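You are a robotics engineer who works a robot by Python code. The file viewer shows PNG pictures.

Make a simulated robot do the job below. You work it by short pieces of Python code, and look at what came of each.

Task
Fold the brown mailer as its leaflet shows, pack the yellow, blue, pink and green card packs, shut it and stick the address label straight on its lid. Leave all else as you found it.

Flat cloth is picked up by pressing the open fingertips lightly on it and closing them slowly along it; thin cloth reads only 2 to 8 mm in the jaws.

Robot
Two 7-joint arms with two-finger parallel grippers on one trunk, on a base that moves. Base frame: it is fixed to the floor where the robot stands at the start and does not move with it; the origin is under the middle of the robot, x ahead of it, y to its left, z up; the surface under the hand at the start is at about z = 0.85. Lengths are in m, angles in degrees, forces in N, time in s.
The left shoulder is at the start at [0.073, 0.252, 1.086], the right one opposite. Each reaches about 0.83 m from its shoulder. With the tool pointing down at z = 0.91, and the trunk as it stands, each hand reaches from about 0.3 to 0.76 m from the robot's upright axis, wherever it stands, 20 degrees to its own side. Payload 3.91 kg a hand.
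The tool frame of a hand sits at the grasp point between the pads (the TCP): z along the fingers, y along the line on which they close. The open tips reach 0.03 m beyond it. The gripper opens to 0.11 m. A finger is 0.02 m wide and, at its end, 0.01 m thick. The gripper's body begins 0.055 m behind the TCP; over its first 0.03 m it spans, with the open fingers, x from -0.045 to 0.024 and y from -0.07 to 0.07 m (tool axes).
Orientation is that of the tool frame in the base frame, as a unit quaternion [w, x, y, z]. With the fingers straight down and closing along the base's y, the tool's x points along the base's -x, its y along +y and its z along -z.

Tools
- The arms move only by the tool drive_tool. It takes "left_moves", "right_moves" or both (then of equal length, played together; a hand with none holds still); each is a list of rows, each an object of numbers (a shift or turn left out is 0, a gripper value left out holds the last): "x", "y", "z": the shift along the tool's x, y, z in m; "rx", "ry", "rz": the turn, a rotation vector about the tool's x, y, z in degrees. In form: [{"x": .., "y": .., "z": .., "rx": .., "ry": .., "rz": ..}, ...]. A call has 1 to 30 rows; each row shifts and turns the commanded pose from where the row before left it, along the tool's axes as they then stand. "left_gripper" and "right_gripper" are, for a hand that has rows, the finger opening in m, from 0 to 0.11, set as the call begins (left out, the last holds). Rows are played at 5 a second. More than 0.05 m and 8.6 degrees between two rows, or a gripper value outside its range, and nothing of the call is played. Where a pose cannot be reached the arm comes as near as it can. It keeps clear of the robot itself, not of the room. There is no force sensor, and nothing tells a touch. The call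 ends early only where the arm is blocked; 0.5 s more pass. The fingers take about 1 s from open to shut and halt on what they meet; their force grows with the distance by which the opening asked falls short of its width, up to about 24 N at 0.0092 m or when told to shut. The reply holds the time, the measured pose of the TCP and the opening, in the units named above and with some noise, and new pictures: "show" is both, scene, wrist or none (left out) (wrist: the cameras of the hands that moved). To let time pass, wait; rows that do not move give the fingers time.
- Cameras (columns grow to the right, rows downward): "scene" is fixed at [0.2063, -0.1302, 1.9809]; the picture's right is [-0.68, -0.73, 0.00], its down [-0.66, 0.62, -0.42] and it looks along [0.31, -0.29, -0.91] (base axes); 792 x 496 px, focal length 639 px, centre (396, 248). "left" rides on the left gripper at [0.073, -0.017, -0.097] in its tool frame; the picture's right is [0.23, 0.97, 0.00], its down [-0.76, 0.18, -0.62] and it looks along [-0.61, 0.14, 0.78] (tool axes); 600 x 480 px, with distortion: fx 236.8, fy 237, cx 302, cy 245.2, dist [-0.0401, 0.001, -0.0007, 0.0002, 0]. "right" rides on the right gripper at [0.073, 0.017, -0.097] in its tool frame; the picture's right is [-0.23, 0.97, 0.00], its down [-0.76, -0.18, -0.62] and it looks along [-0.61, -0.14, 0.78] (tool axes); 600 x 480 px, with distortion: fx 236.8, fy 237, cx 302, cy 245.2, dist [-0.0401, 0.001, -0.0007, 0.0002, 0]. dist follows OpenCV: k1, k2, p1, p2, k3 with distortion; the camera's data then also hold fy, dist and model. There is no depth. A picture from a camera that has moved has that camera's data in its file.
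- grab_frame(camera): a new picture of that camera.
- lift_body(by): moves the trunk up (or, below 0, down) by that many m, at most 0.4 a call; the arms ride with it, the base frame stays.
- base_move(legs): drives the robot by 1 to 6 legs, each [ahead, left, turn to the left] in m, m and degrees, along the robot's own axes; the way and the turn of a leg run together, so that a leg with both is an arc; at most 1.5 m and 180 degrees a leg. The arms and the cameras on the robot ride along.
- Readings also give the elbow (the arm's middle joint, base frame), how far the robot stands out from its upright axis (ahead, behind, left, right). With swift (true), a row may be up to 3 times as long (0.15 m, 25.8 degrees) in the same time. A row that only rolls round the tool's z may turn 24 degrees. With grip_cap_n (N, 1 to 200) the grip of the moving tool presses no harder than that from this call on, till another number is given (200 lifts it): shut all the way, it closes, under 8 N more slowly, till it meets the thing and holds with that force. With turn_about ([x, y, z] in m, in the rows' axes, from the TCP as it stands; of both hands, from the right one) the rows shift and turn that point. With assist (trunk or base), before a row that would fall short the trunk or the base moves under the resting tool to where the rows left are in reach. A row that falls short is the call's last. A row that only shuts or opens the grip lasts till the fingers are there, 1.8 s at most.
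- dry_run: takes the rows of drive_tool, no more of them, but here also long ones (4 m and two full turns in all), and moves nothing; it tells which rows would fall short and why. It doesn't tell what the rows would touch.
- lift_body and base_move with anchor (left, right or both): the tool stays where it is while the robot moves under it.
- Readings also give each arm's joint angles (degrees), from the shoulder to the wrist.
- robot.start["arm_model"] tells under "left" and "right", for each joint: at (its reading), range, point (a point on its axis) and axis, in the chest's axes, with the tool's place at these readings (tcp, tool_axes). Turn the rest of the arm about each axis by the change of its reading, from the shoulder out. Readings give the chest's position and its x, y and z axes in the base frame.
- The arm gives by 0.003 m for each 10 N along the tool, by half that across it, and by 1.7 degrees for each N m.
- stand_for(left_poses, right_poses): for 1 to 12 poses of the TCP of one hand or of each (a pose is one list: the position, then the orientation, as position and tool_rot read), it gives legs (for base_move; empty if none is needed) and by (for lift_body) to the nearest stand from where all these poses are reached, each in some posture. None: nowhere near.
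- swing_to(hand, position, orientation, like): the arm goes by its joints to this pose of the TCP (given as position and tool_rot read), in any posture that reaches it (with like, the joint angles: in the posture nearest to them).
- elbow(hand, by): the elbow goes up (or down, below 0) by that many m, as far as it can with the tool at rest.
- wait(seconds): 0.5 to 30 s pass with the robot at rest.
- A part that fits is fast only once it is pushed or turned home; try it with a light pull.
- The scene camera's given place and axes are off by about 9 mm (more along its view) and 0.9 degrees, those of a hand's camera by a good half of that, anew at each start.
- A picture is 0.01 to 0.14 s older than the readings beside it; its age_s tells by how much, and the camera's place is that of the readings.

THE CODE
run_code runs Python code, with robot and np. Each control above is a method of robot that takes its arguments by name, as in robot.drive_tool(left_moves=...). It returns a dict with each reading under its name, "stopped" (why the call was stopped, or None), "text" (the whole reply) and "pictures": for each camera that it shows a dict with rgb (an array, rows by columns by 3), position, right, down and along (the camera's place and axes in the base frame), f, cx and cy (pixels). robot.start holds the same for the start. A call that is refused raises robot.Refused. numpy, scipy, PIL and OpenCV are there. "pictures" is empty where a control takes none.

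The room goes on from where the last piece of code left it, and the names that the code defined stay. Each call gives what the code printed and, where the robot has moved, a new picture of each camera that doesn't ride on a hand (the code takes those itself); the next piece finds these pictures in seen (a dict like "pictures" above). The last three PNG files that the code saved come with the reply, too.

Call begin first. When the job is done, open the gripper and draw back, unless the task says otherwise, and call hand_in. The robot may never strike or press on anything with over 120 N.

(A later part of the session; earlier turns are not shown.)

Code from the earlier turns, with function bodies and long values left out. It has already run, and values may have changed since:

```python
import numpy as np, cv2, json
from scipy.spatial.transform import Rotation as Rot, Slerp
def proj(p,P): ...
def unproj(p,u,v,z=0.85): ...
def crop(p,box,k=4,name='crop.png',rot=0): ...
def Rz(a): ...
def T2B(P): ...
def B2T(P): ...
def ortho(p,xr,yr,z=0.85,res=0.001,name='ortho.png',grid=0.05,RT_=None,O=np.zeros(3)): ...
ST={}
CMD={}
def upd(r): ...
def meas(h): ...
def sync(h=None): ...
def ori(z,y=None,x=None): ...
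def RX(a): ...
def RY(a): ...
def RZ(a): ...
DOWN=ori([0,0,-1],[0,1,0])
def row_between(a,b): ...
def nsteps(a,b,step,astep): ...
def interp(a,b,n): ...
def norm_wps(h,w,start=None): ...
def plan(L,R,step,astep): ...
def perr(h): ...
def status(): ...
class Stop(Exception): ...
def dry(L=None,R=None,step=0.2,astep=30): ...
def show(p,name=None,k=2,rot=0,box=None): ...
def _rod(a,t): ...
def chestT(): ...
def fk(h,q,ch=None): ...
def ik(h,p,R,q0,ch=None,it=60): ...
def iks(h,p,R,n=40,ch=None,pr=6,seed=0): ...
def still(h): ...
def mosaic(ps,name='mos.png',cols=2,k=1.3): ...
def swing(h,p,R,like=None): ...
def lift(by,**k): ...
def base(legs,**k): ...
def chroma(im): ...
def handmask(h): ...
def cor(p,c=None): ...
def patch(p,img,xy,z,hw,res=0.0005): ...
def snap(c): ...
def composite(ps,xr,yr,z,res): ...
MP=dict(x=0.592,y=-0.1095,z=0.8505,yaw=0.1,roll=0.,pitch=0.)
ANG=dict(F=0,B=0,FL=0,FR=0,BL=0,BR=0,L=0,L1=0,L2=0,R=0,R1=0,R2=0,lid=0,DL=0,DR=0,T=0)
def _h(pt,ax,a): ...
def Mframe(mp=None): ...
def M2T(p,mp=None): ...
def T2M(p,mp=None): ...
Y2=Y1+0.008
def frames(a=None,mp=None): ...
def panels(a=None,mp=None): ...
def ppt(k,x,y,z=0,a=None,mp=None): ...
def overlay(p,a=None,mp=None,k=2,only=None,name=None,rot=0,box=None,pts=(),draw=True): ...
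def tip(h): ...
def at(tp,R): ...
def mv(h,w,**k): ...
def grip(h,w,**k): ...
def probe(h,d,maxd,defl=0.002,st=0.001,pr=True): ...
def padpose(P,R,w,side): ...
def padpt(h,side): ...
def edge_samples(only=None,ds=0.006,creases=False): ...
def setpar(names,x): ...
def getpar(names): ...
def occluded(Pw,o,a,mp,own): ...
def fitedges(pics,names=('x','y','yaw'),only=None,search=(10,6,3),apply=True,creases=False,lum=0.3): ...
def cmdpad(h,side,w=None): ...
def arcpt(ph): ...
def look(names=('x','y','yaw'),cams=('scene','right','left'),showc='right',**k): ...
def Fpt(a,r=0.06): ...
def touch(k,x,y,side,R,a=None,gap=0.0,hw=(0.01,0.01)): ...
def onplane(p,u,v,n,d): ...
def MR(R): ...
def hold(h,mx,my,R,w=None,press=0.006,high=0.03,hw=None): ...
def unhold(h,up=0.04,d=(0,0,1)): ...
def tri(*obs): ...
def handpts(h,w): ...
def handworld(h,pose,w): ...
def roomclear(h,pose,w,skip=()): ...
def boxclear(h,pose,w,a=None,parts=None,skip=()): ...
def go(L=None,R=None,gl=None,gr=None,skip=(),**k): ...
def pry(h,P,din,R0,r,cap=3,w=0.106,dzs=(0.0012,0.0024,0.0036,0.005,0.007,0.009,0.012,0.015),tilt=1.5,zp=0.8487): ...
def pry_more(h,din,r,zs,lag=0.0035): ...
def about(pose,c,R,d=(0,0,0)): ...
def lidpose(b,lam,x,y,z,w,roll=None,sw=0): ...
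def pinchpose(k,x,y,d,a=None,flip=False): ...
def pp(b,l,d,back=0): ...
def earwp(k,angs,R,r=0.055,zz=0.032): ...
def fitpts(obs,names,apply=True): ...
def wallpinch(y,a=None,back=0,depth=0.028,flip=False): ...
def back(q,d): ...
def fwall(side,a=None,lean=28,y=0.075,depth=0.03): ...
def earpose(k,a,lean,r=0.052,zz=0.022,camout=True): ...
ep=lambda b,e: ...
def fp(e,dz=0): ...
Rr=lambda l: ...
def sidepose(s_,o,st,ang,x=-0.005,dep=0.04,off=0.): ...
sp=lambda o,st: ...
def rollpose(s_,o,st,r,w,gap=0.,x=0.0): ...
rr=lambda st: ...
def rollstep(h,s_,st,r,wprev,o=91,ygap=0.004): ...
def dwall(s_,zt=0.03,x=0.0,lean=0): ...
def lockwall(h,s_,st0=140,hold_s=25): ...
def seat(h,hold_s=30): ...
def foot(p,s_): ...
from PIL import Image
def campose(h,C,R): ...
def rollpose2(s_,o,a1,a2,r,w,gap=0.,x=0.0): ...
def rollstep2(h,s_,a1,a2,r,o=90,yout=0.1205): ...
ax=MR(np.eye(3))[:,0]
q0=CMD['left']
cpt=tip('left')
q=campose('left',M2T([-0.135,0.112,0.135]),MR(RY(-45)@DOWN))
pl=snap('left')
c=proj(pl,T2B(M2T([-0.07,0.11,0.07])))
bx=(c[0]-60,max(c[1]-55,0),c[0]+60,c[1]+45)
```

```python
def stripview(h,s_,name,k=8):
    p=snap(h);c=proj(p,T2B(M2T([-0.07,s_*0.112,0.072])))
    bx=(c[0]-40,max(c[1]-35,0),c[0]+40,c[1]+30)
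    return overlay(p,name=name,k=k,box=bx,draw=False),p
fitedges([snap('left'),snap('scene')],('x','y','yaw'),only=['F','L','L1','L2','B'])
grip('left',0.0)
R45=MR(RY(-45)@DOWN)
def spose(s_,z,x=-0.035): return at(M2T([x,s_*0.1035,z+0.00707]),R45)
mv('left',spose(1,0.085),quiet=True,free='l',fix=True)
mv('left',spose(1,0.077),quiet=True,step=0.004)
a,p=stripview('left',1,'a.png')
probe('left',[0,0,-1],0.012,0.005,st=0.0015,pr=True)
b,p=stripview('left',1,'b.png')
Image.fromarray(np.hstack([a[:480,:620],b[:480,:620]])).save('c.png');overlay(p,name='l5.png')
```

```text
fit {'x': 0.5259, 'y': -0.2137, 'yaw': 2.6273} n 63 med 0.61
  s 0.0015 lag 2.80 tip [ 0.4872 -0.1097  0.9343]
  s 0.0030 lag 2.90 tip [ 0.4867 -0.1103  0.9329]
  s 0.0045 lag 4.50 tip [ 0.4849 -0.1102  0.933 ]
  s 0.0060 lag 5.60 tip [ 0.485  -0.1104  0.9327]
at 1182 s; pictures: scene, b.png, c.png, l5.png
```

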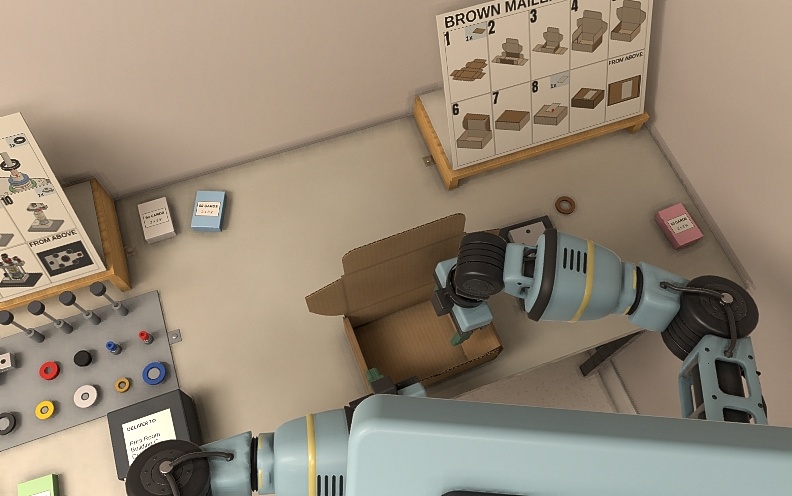

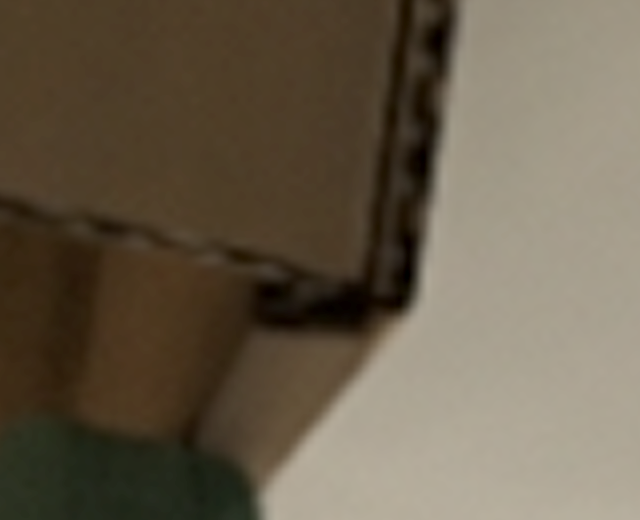

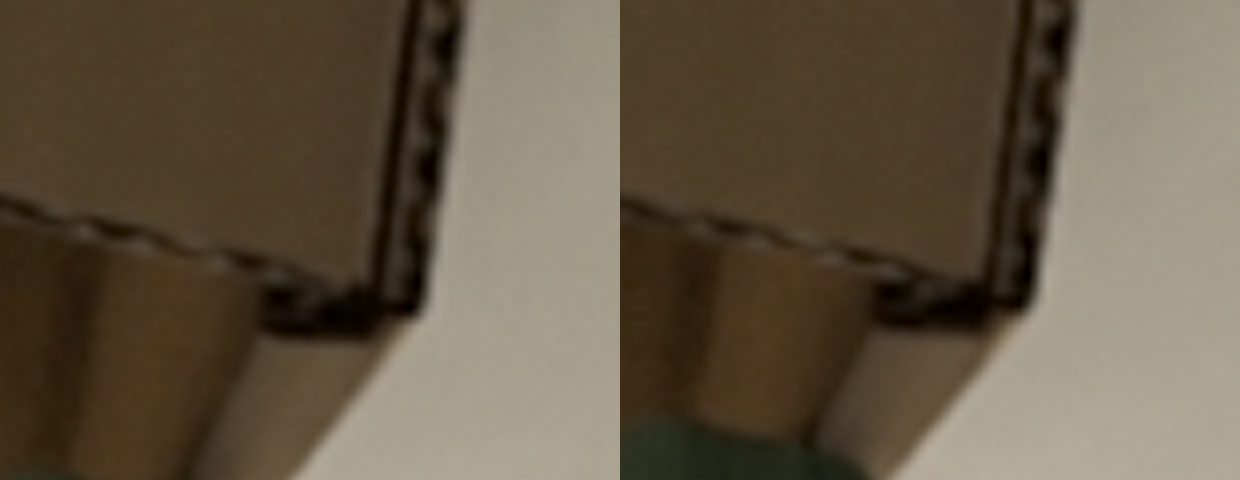

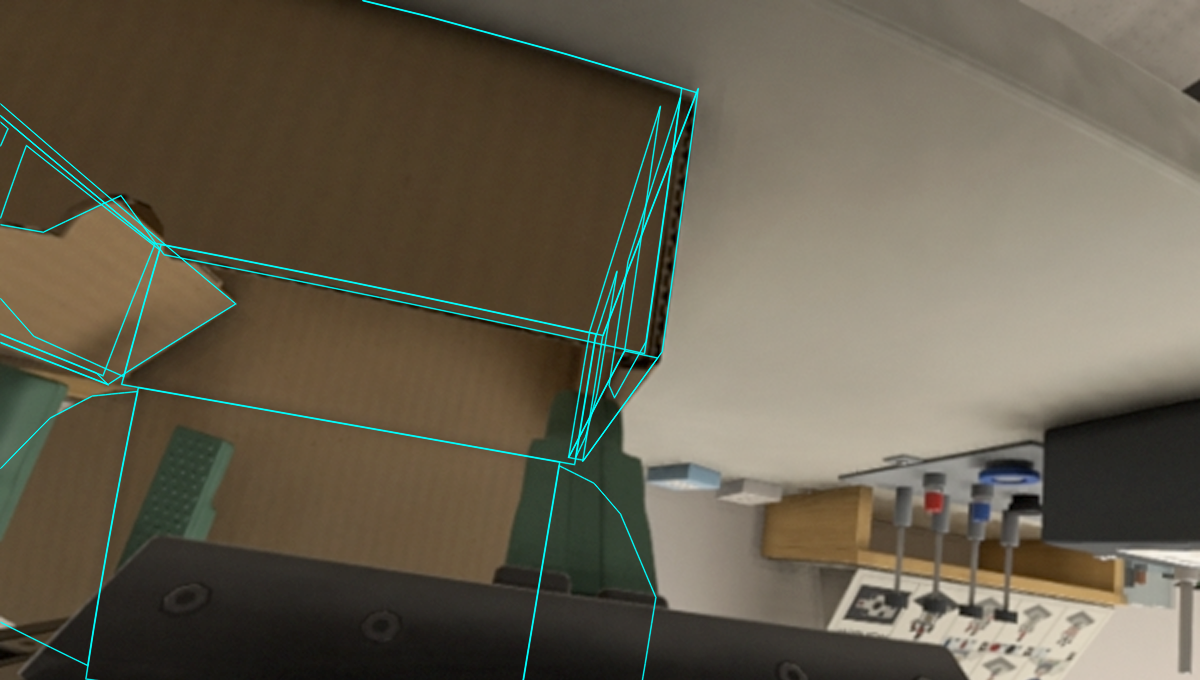

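```python
mv('left',(CMD['left'][0]+[0,0,0.03],None),quiet=True)
mv('left',(np.array([0.50,0.06,1.05]),MR(DOWN)),quiet=True,free='l')
grip('right',0.09)
Rv=MR(RX(25)@RZ(90)@DOWN)
mv('right',at(M2T([0,0.05,0.11]),Rv),quiet=True,free='r')
mv('right',at(M2T([0,0.06,0.022]),Rv),quiet=True,free='r',step=0.02)
ps_=[snap('right') for i in range(4)]
pr=dict(ps_[0]);pr['rgb']=np.mean([p['rgb'].astype(float) for p in ps_],0).astype(np.uint8)
c=proj(pr,T2B(M2T([0,0.108,0.0])));print(c)
bx=(c[0]-140,c[1]-70,c[0]+140,c[1]+70)
overlay(pr,name='r3.png',k=5,box=bx,draw=False);overlay(pr,name='r4.png',k=5,box=bx);overlay(pr,name='r5.png',draw=False)
```

```text
[303.80029699 221.06986679]
at 1188 s; pictures: scene, r3.png, r4.png, r5.png
```

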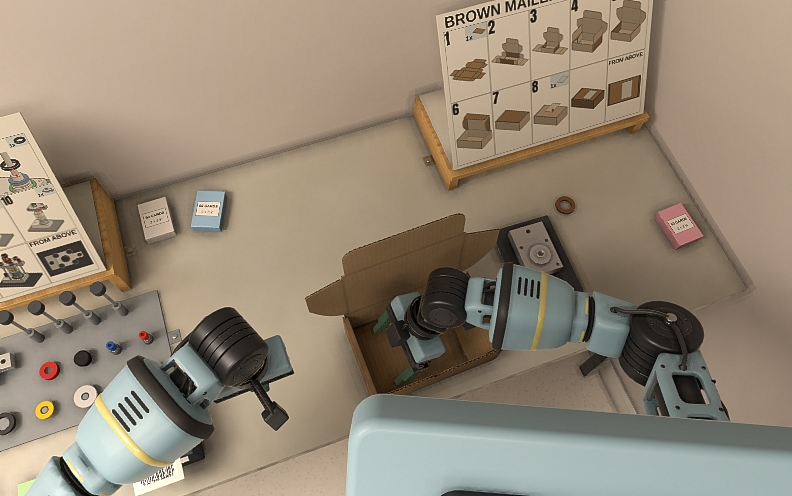

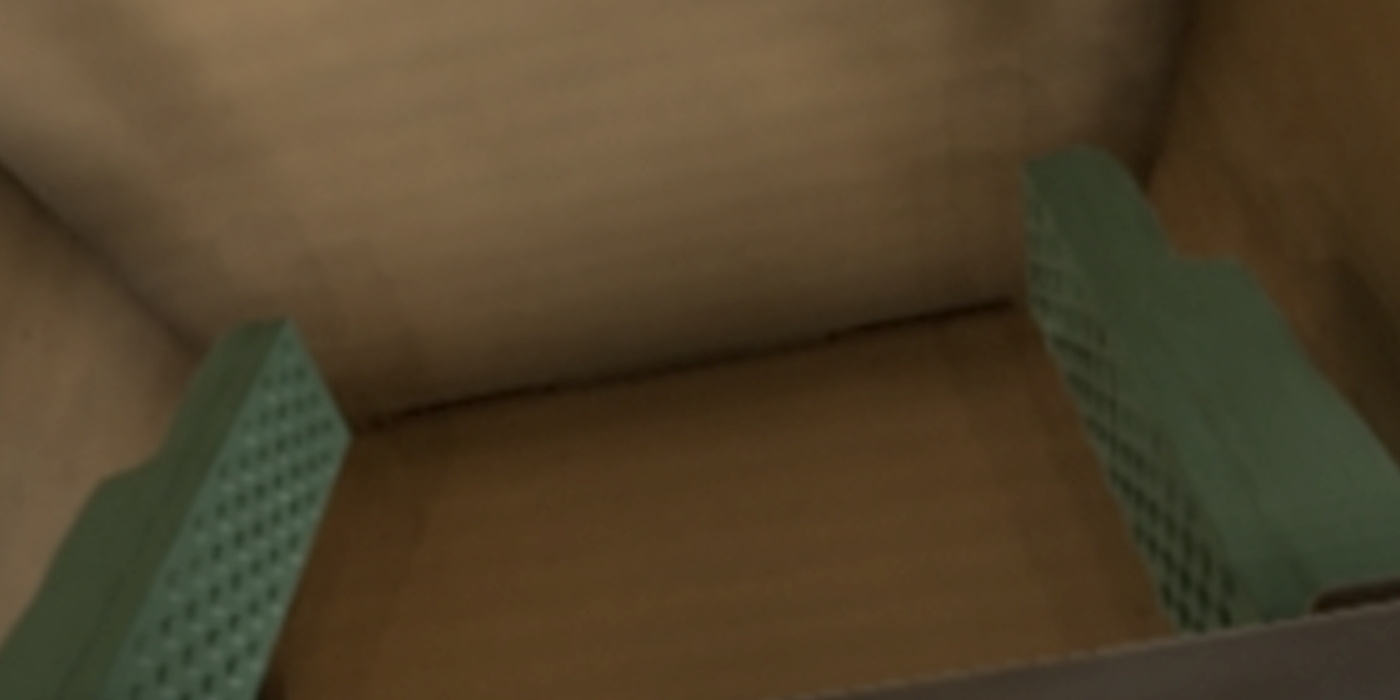

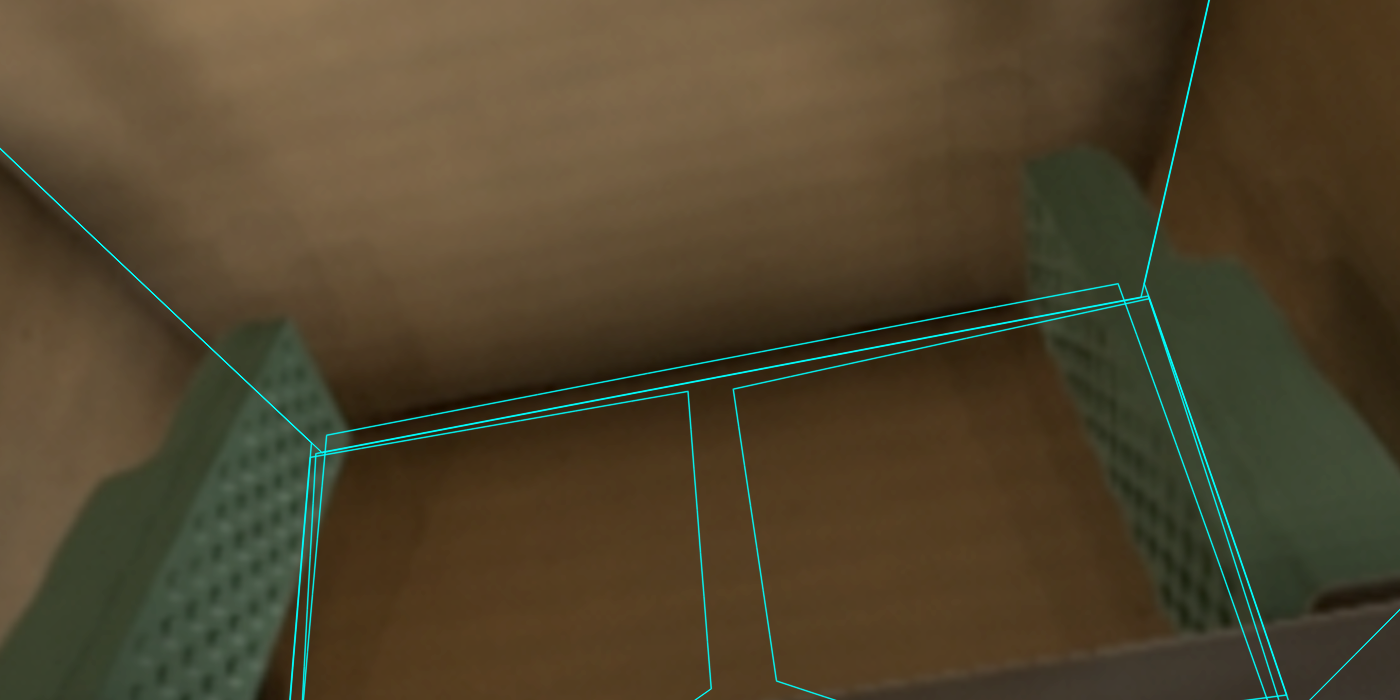

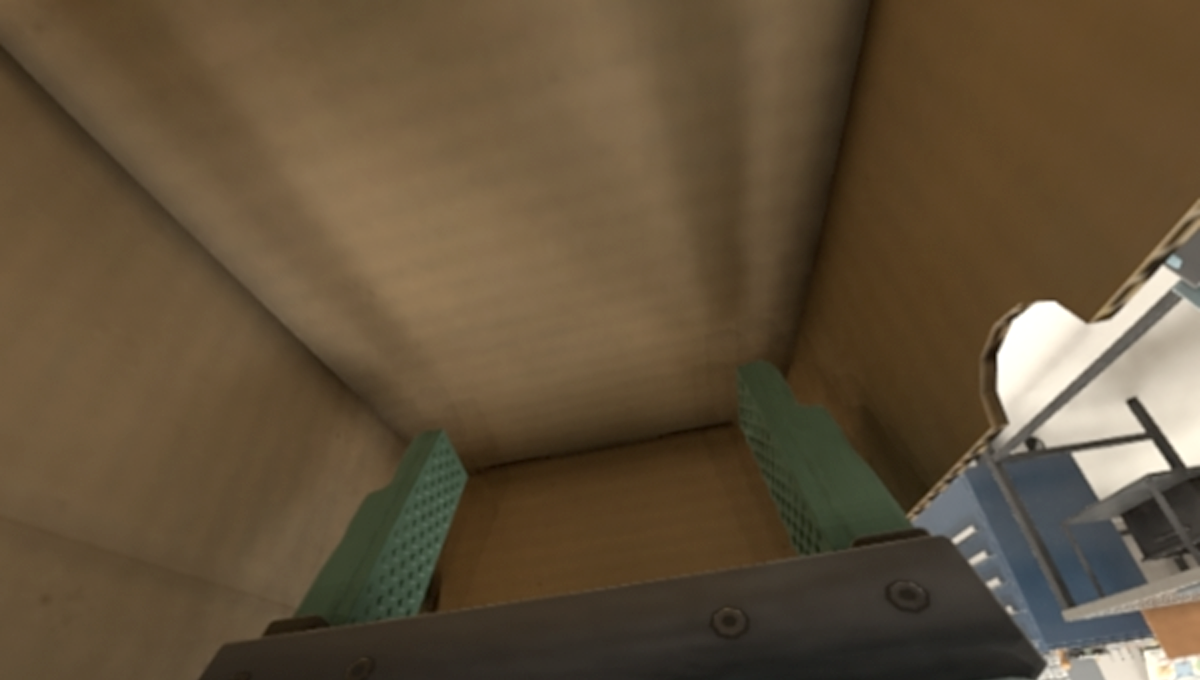

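```python
mv('right',at(M2T([0,0.03,0.12]),Rv),quiet=True,free='r')
mv('right',(np.array([0.50,-0.45,1.05]),MR(DOWN)),quiet=True,free='r')
grip('left',0.09)
mv('left',(np.array([0.50,-0.05,1.05]),MR(RZ(-90)@DOWN)),quiet=True,free='l')
Rv=MR(RX(-42)@RZ(-90)@DOWN)
q=at(M2T([0,-0.045,0.045]),Rv)
print(T2M(q[0]+Rv@[0.073,-0.017,-0.097]))
mv('left',at(M2T([0,-0.045,0.12]),Rv),quiet=True,free='l')
mv('left',q,quiet=True,free='l',step=0.02)
def avg(h,n=4):
    ps_=[snap(h) for i in range(n)];p=dict(ps_[0]);p['rgb']=np.mean([p_['rgb'].astype(float) for p_ in ps_],0).astype(np.uint8);return p
pl=avg('left')
c=proj(pl,T2B(M2T([0,-0.09,0.01])));print(c)
bx=(c[0]-140,c[1]-70,c[0]+140,c[1]+70)
overlay(pl,name='r3.png',k=5,box=bx,draw=False);overlay(pl,name='r4.png',k=5,box=bx);overlay(pl,name='r5.png',draw=False)
```

```text
[-0.017       0.09422916  0.09053286]
[291.51032819 183.54867146]
at 1199 s; pictures: scene, r3.png, r4.png, r5.png
```

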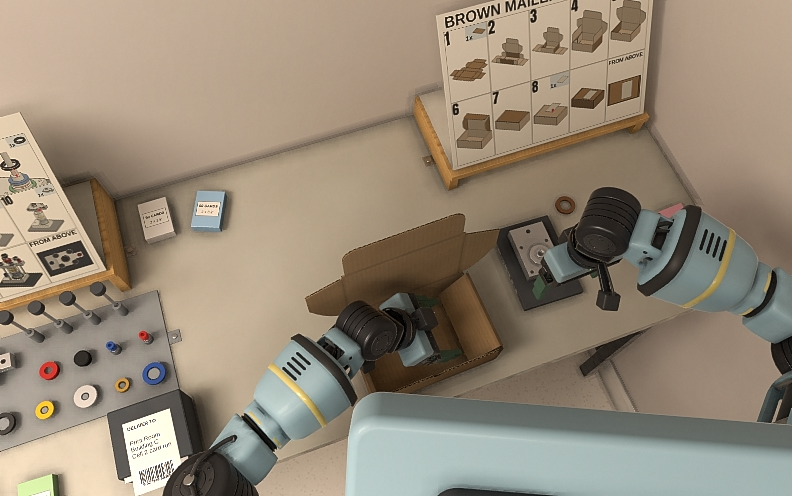

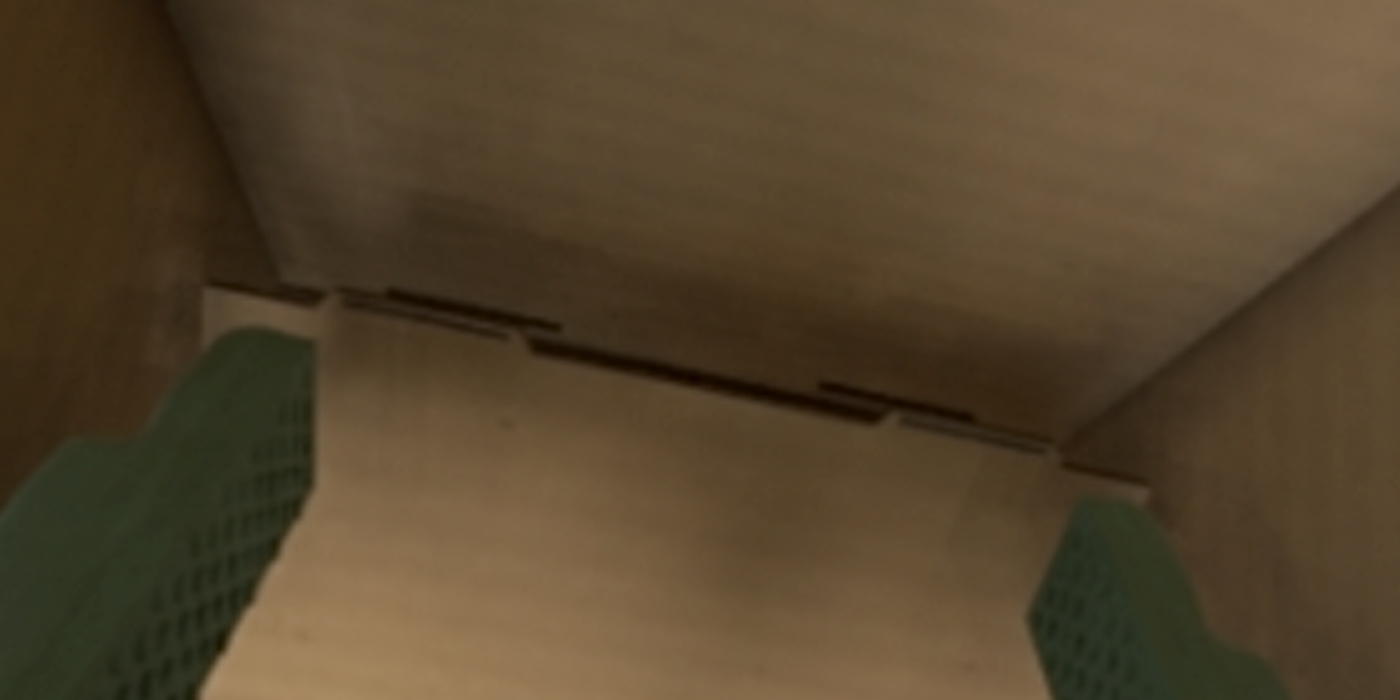

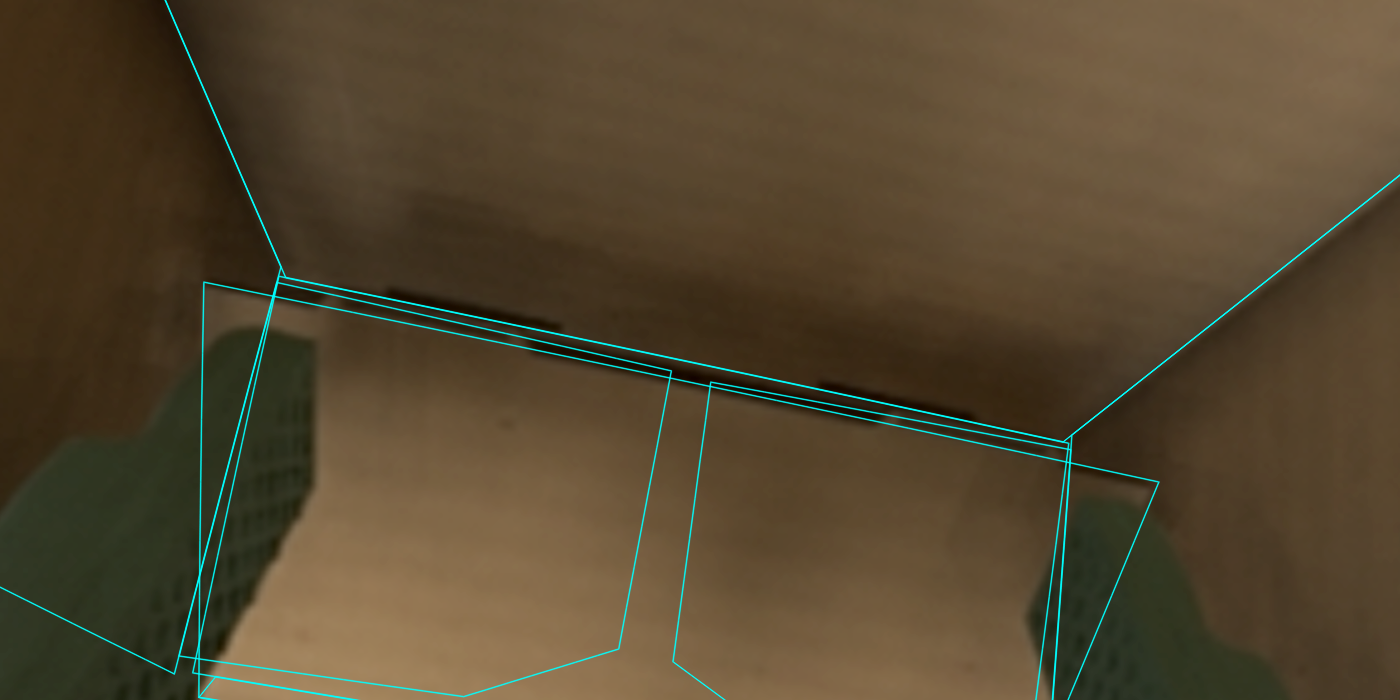

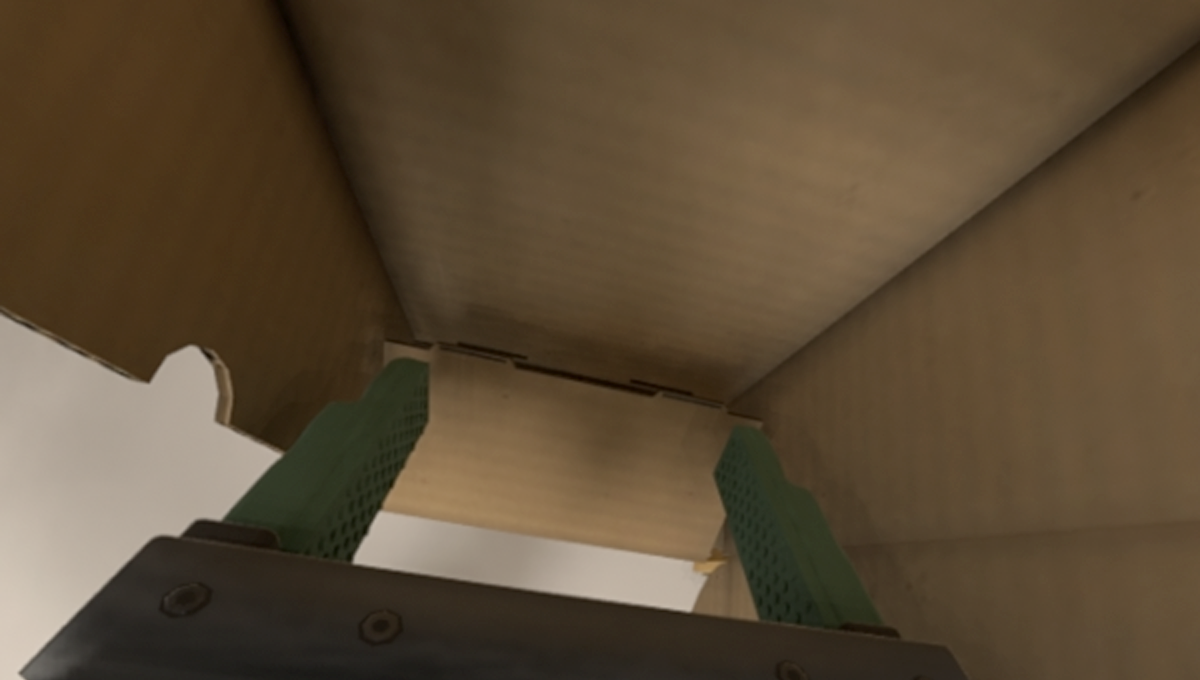

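```python
mv('left',at(M2T([0,-0.02,0.13]),Rv),quiet=True,free='l')
mv('left',(np.array([0.50,0.03,1.05]),MR(DOWN)),quiet=True,free='l')
grip('right',0.0)
Rs=MR(RX(-12)@RY(-45)@DOWN)
def spose2(y,z,x=-0.025):
    P=M2T([x,y,z]); return at(P-Rs[:,0]*0.01,Rs)   # P = middle of the tips' lower edge
print(Rs.round(2))
mv('right',spose2(-0.114,0.11),quiet=True,free='r')
p=snap('right');fitedges([p,snap('scene')],('x','y','yaw','R'),only=['F','R','L','B'])
mv('right',spose2(-0.114,0.083),quiet=True,free='r',fix=True,step=0.01)
a,p=stripview('right',-1,'a.png');overlay(p,name='r5.png');print(T2M(ppt('R1',0,-Y2)))
```

```text
[[-0.7  -0.04  0.71]
 [-0.18  0.98 -0.11]
 [-0.69 -0.21 -0.69]]
fit {'x': 0.5279, 'y': -0.2256, 'yaw': 2.0116, 'R': 102.8911} n 58 med 0.76
[ 6.00863830e-17 -9.29801958e-02  7.21489075e-02]
at 1207 s; pictures: scene, a.png, r5.png
```

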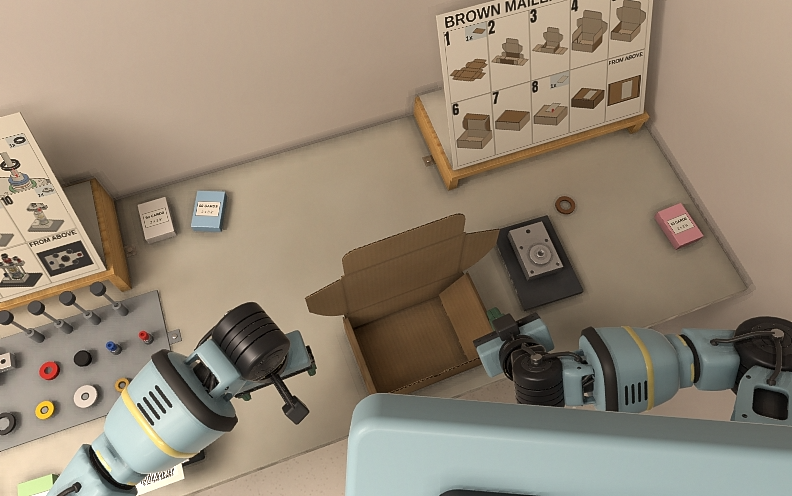

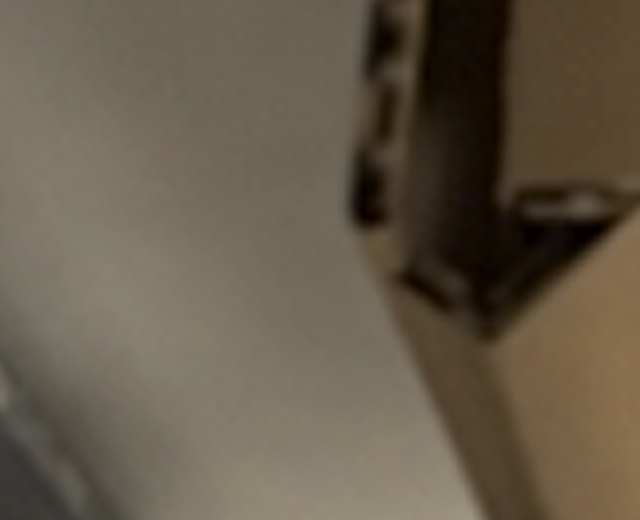

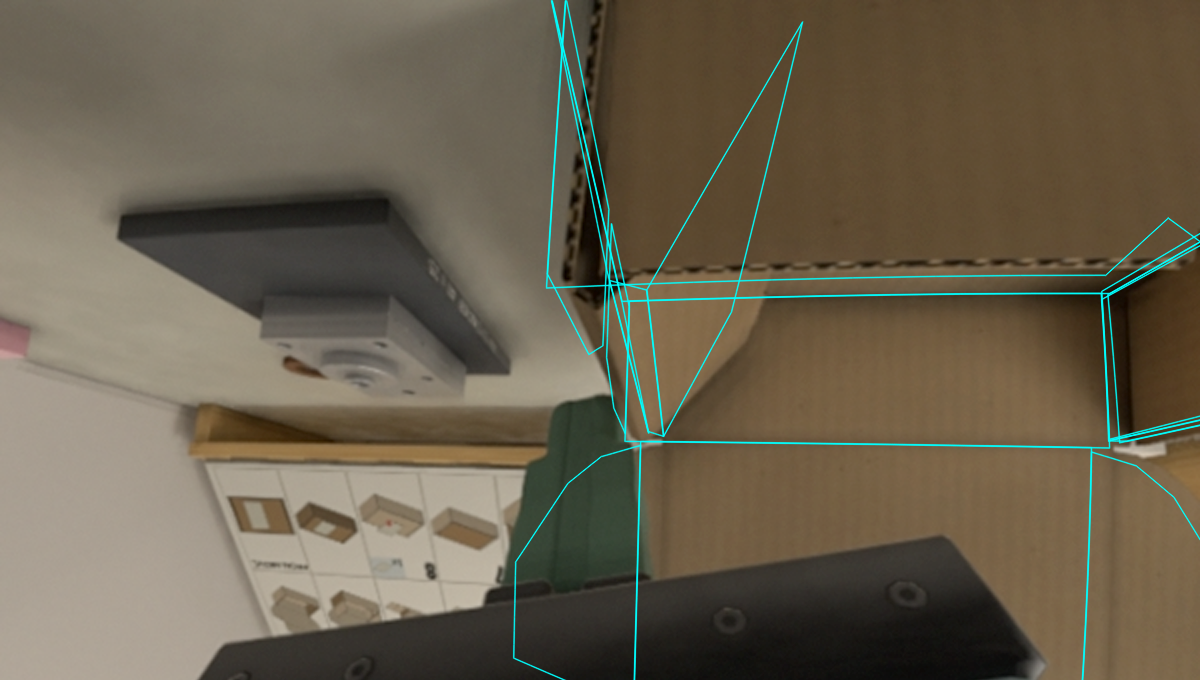

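```python
MP.update(x=0.5259,y=-0.2137,yaw=2.63);ANG.update(R=85.5,R1=57,R2=81,L=89,L1=80,L2=100)
p=snap('right');ps_=snap('scene');pl=snap('left')
fitedges([p,ps_,pl],('x','y','yaw','B','lid'),only=['F','B','L','lid','T','DL','DR'],search=(5,3))
overlay(p,name='r5.png');overlay(ps_,k=3,box=(250,160,560,420));print(T2M(ppt('R1',0,-Y2)))
```

```text
fit {'x': 0.5251, 'y': -0.2139, 'yaw': 1.8178, 'B': 85.6434, 'lid': -1.0354} n 198 med 0.50
[ 5.42093080e-17 -1.15870845e-01  7.62493725e-02]
at 1207 s; pictures: r5.png, scene.png
```

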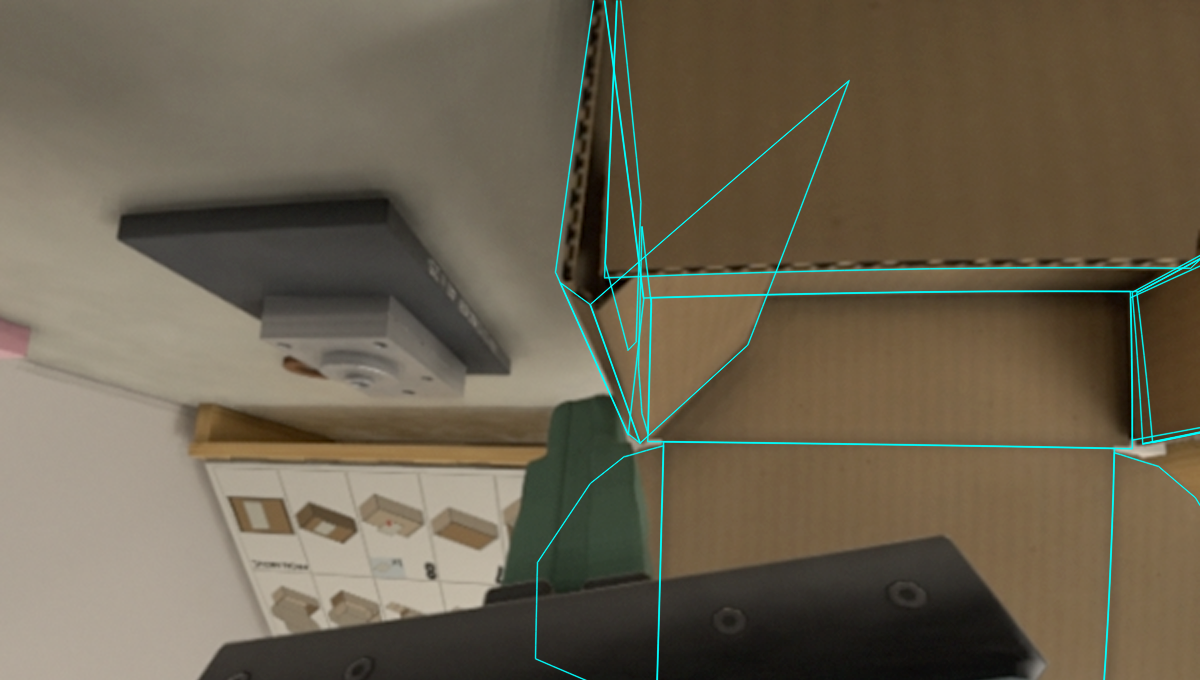

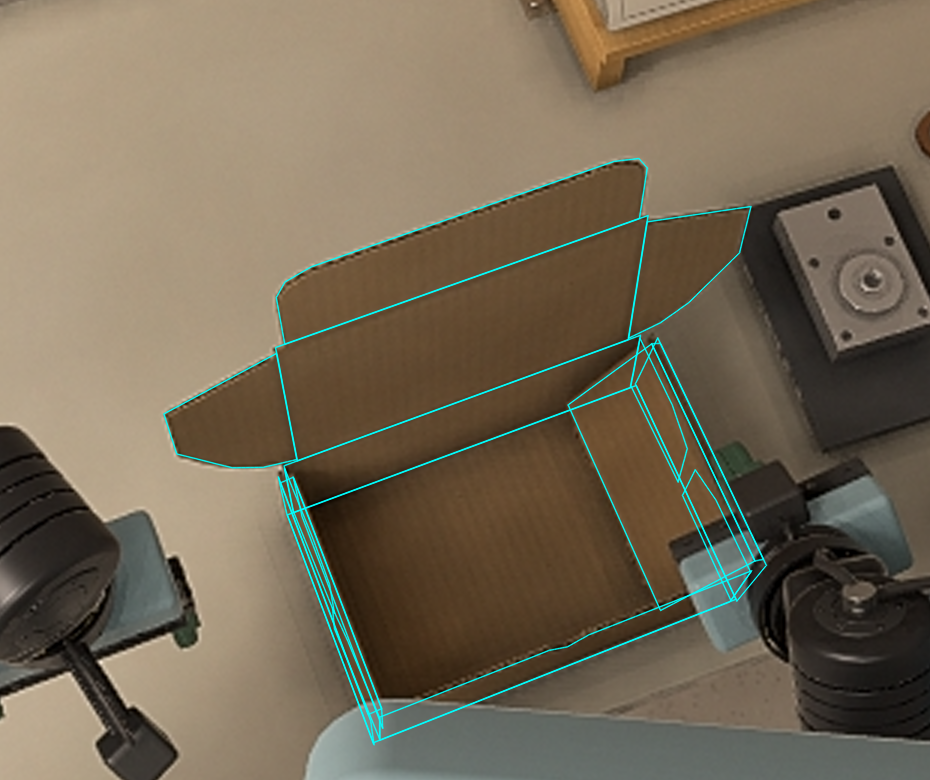

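```python
ANG.update(R=87)
mv('right',spose2(-0.114,0.084),quiet=True,free='r',fix=True)
ims=[]
for y,z in ((-0.114,0.079),(-0.1135,0.075),(-0.111,0.072),(-0.108,0.069),(-0.105,0.066),(-0.104,0.063)):
    mv('right',spose2(y,z),quiet=True,step=0.002)
    P=tip('right')+meas('right')[1][:,0]*0.01
    print(y,z,T2M(P).round(4),(perr('right')[0]*1000).round(1))
    if z in (0.072,0.063): ims.append(stripview('right',-1,'a.png')[0])
Image.fromarray(np.hstack([i[:500,:620] for i in ims])).save('c.png');overlay(snap('right'),name='r5.png',draw=False);overlay(snap('left'),name='l5.png',draw=False)
```

```text
-0.114 0.079 [-0.0262 -0.115   0.0811] [-1.2 -1.   2. ]
-0.1135 0.075 [-0.0262 -0.1147  0.0782] [-1.2 -1.2  3.1]
-0.111 0.072 [-0.0266 -0.1113  0.0761] [-1.7 -0.2  4. ]
-0.108 0.069 [-0.0265 -0.1083  0.0742] [-1.7 -0.2  5. ]
-0.105 0.066 [-0.0262 -0.1058  0.0734] [-1.4 -0.7  7.2]
-0.104 0.063 [-0.0267 -0.1045  0.0715] [-2.1 -0.4  8.2]
at 1214 s; pictures: scene, c.png, r5.png, l5.png
```

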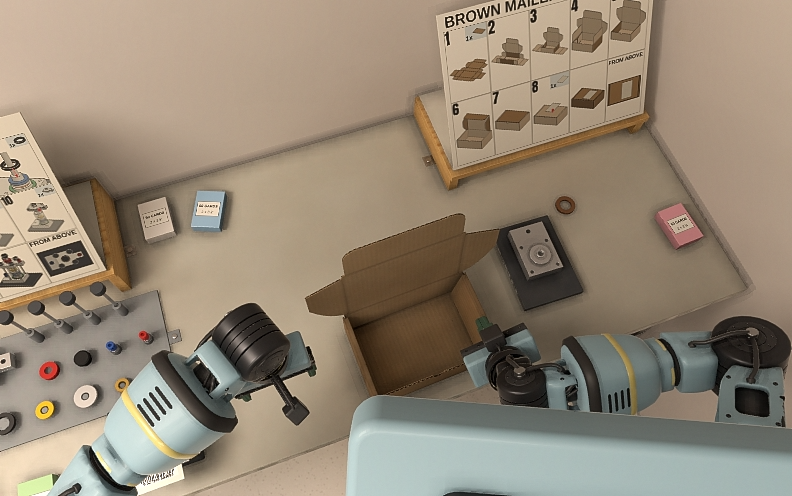

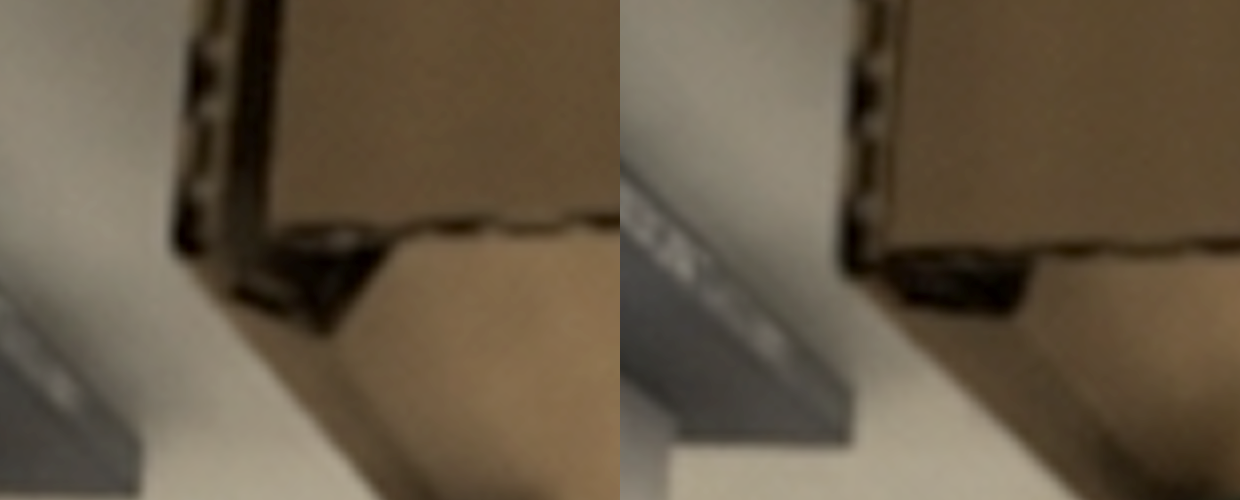

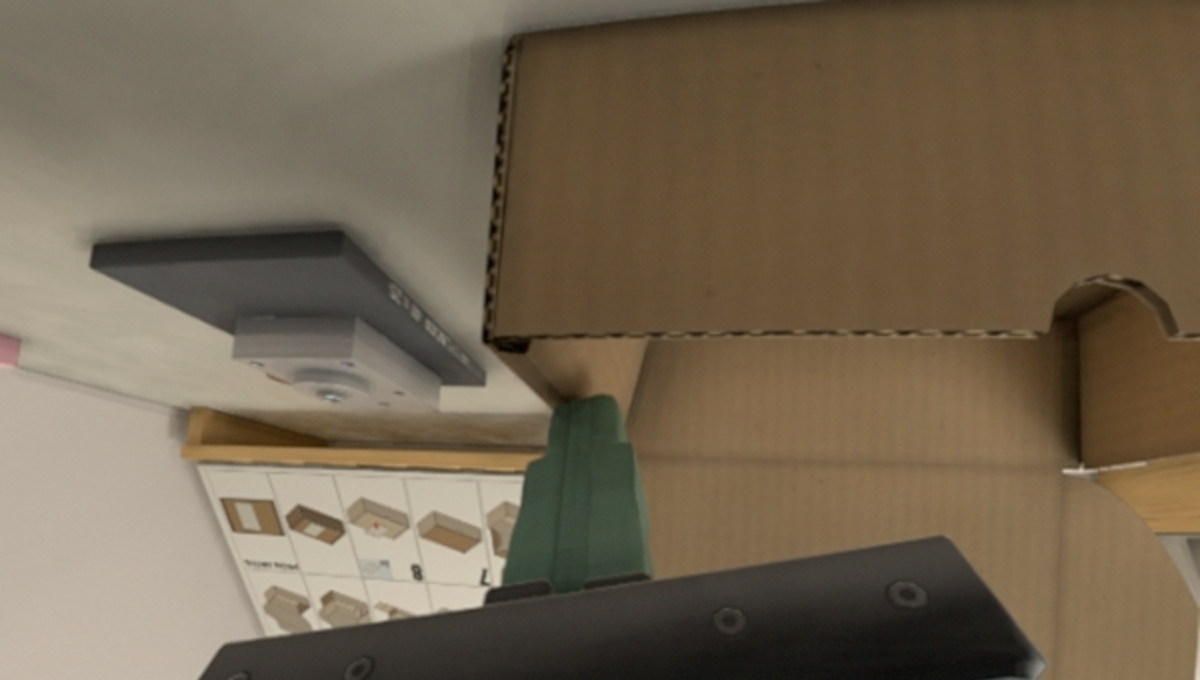

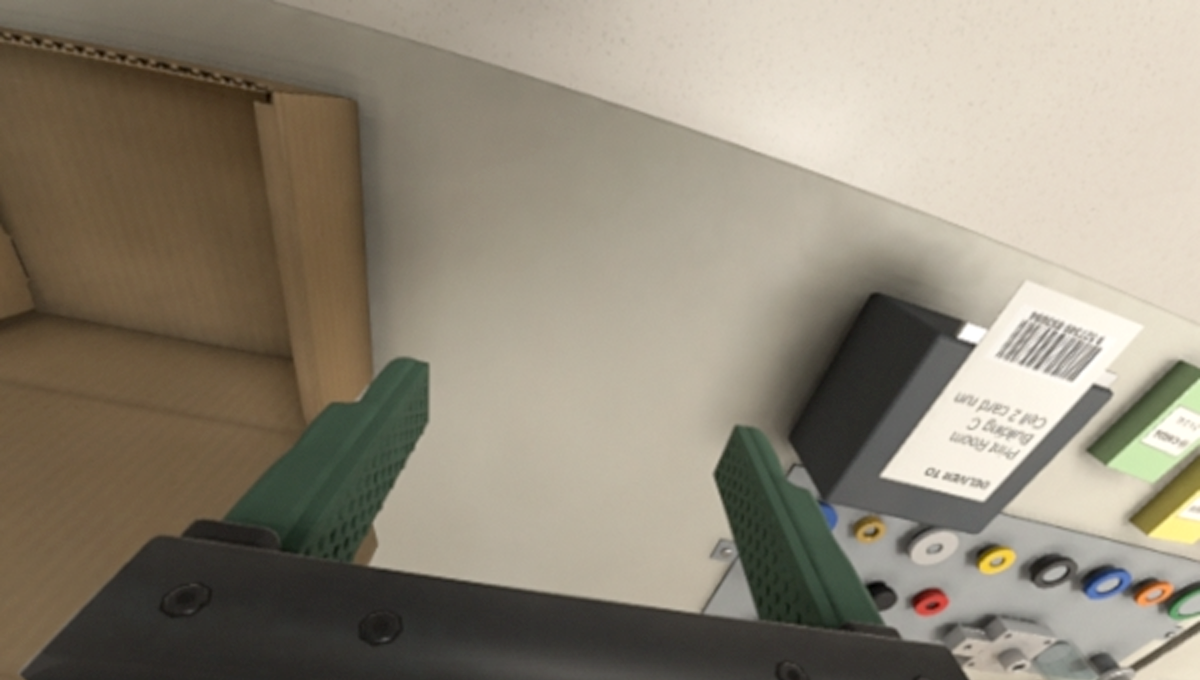

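```python
def rep():
    P=tip('right')+meas('right')[1][:,0]*0.01
    print(T2M(P).round(4),(perr('right')[0]*1000).round(1))
upd(robot.wait(seconds=8));rep();ims=[stripview('right',-1,'a.png')[0]]
mv('right',spose2(-0.104,0.0605),quiet=True,step=0.002);rep()
upd(robot.wait(seconds=8));rep();ims.append(stripview('right',-1,'a.png')[0])
Image.fromarray(np.hstack([i[:500,:620] for i in ims])).save('c.png')
ANG.update(R=92.5,R1=88,R2=78)
overlay(snap('right'),name='r5.png',k=4,box=(200,100,420,260))
```

```text
[-0.0265 -0.1042  0.0711] [-1.9 -0.2  7.8]
[-0.0255 -0.1043  0.0717] [-1.  -0.1 10.9]
[-0.0254 -0.1039  0.0713] [-1.   0.3 10.4]
at 1230 s; pictures: scene, a.png, c.png, r5.png
```

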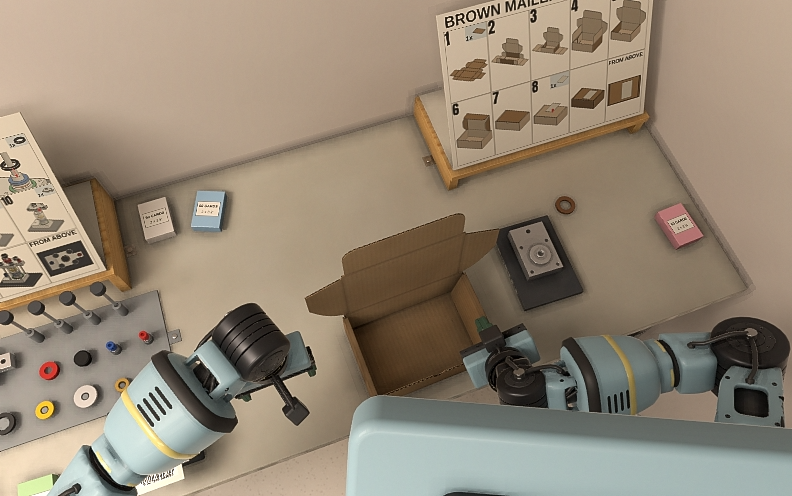

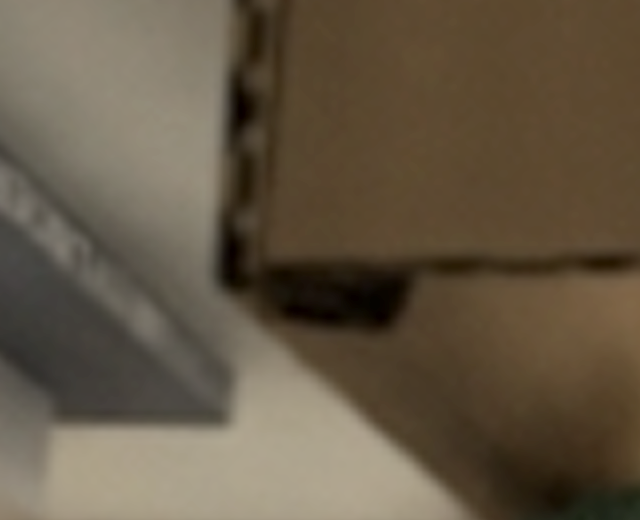

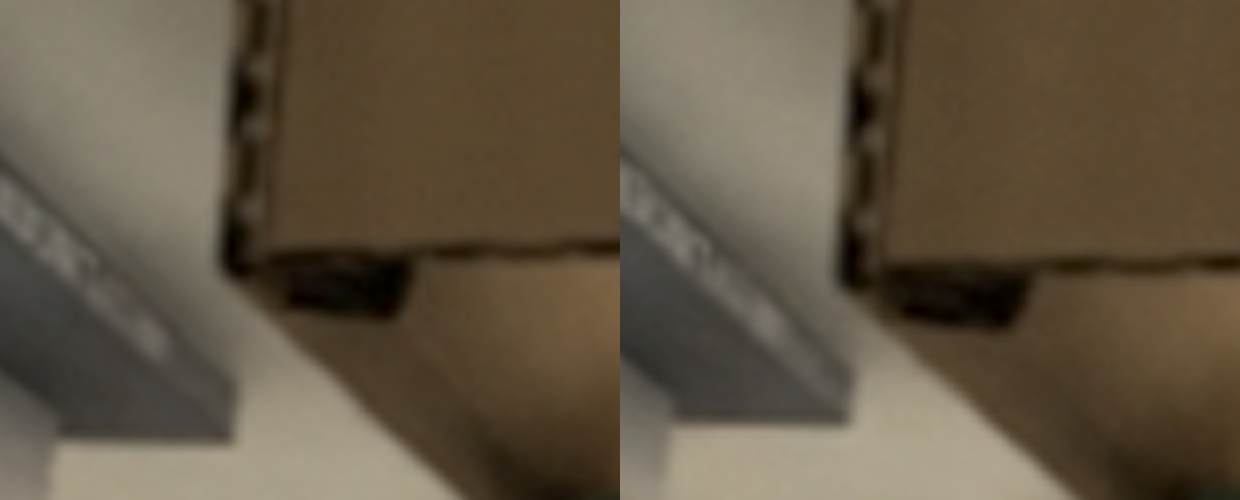

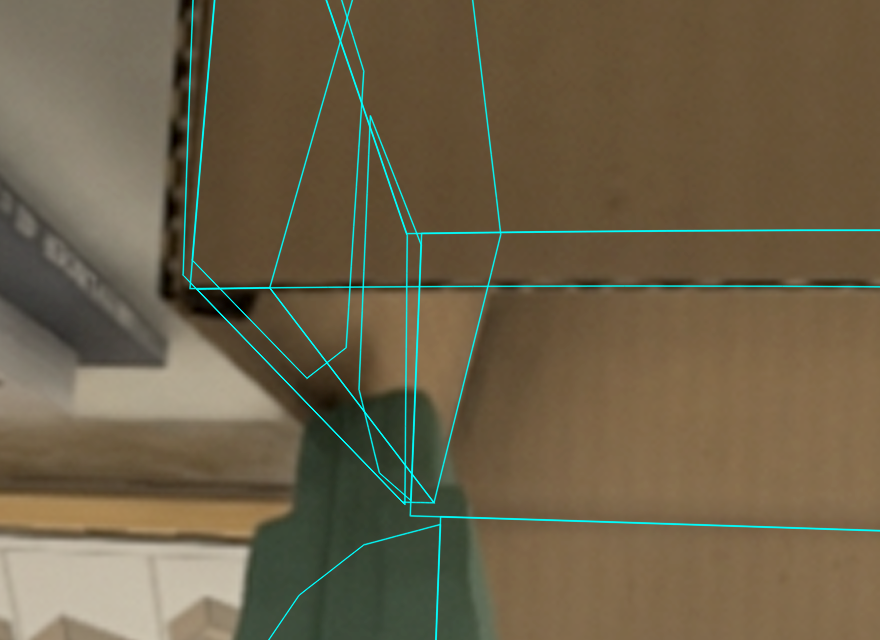

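```python
ims=[]
for y in (-0.106,-0.108,-0.110,-0.112):
    mv('right',spose2(y,0.060),quiet=True,step=0.002);rep()
    if y in(-0.108,-0.112): ims.append(stripview('right',-1,'a.png')[0])
upd(robot.wait(seconds=15));rep()
Image.fromarray(np.hstack([i[:500,:620] for i in ims])).save('c.png')
ANG.update(R=88,R1=96,R2=70)
stripview('right',-1,'a.png')
overlay(snap('right'),name='r5.png',k=4,box=(200,100,420,260))
```

```text
[-0.0259 -0.105   0.0719] [-1.6  1.1 11.5]
[-0.025  -0.1049  0.0703] [-0.8  3.3  9.9]
[-0.0265 -0.1076  0.071 ] [-2.2  2.4 10.6]
[-0.0256 -0.1109  0.0714] [-1.2  1.1 11. ]
[-0.0241 -0.1099  0.0703] [0.2 2.3 9.9]
at 1247 s; pictures: scene, c.png, a.png, r5.png
```

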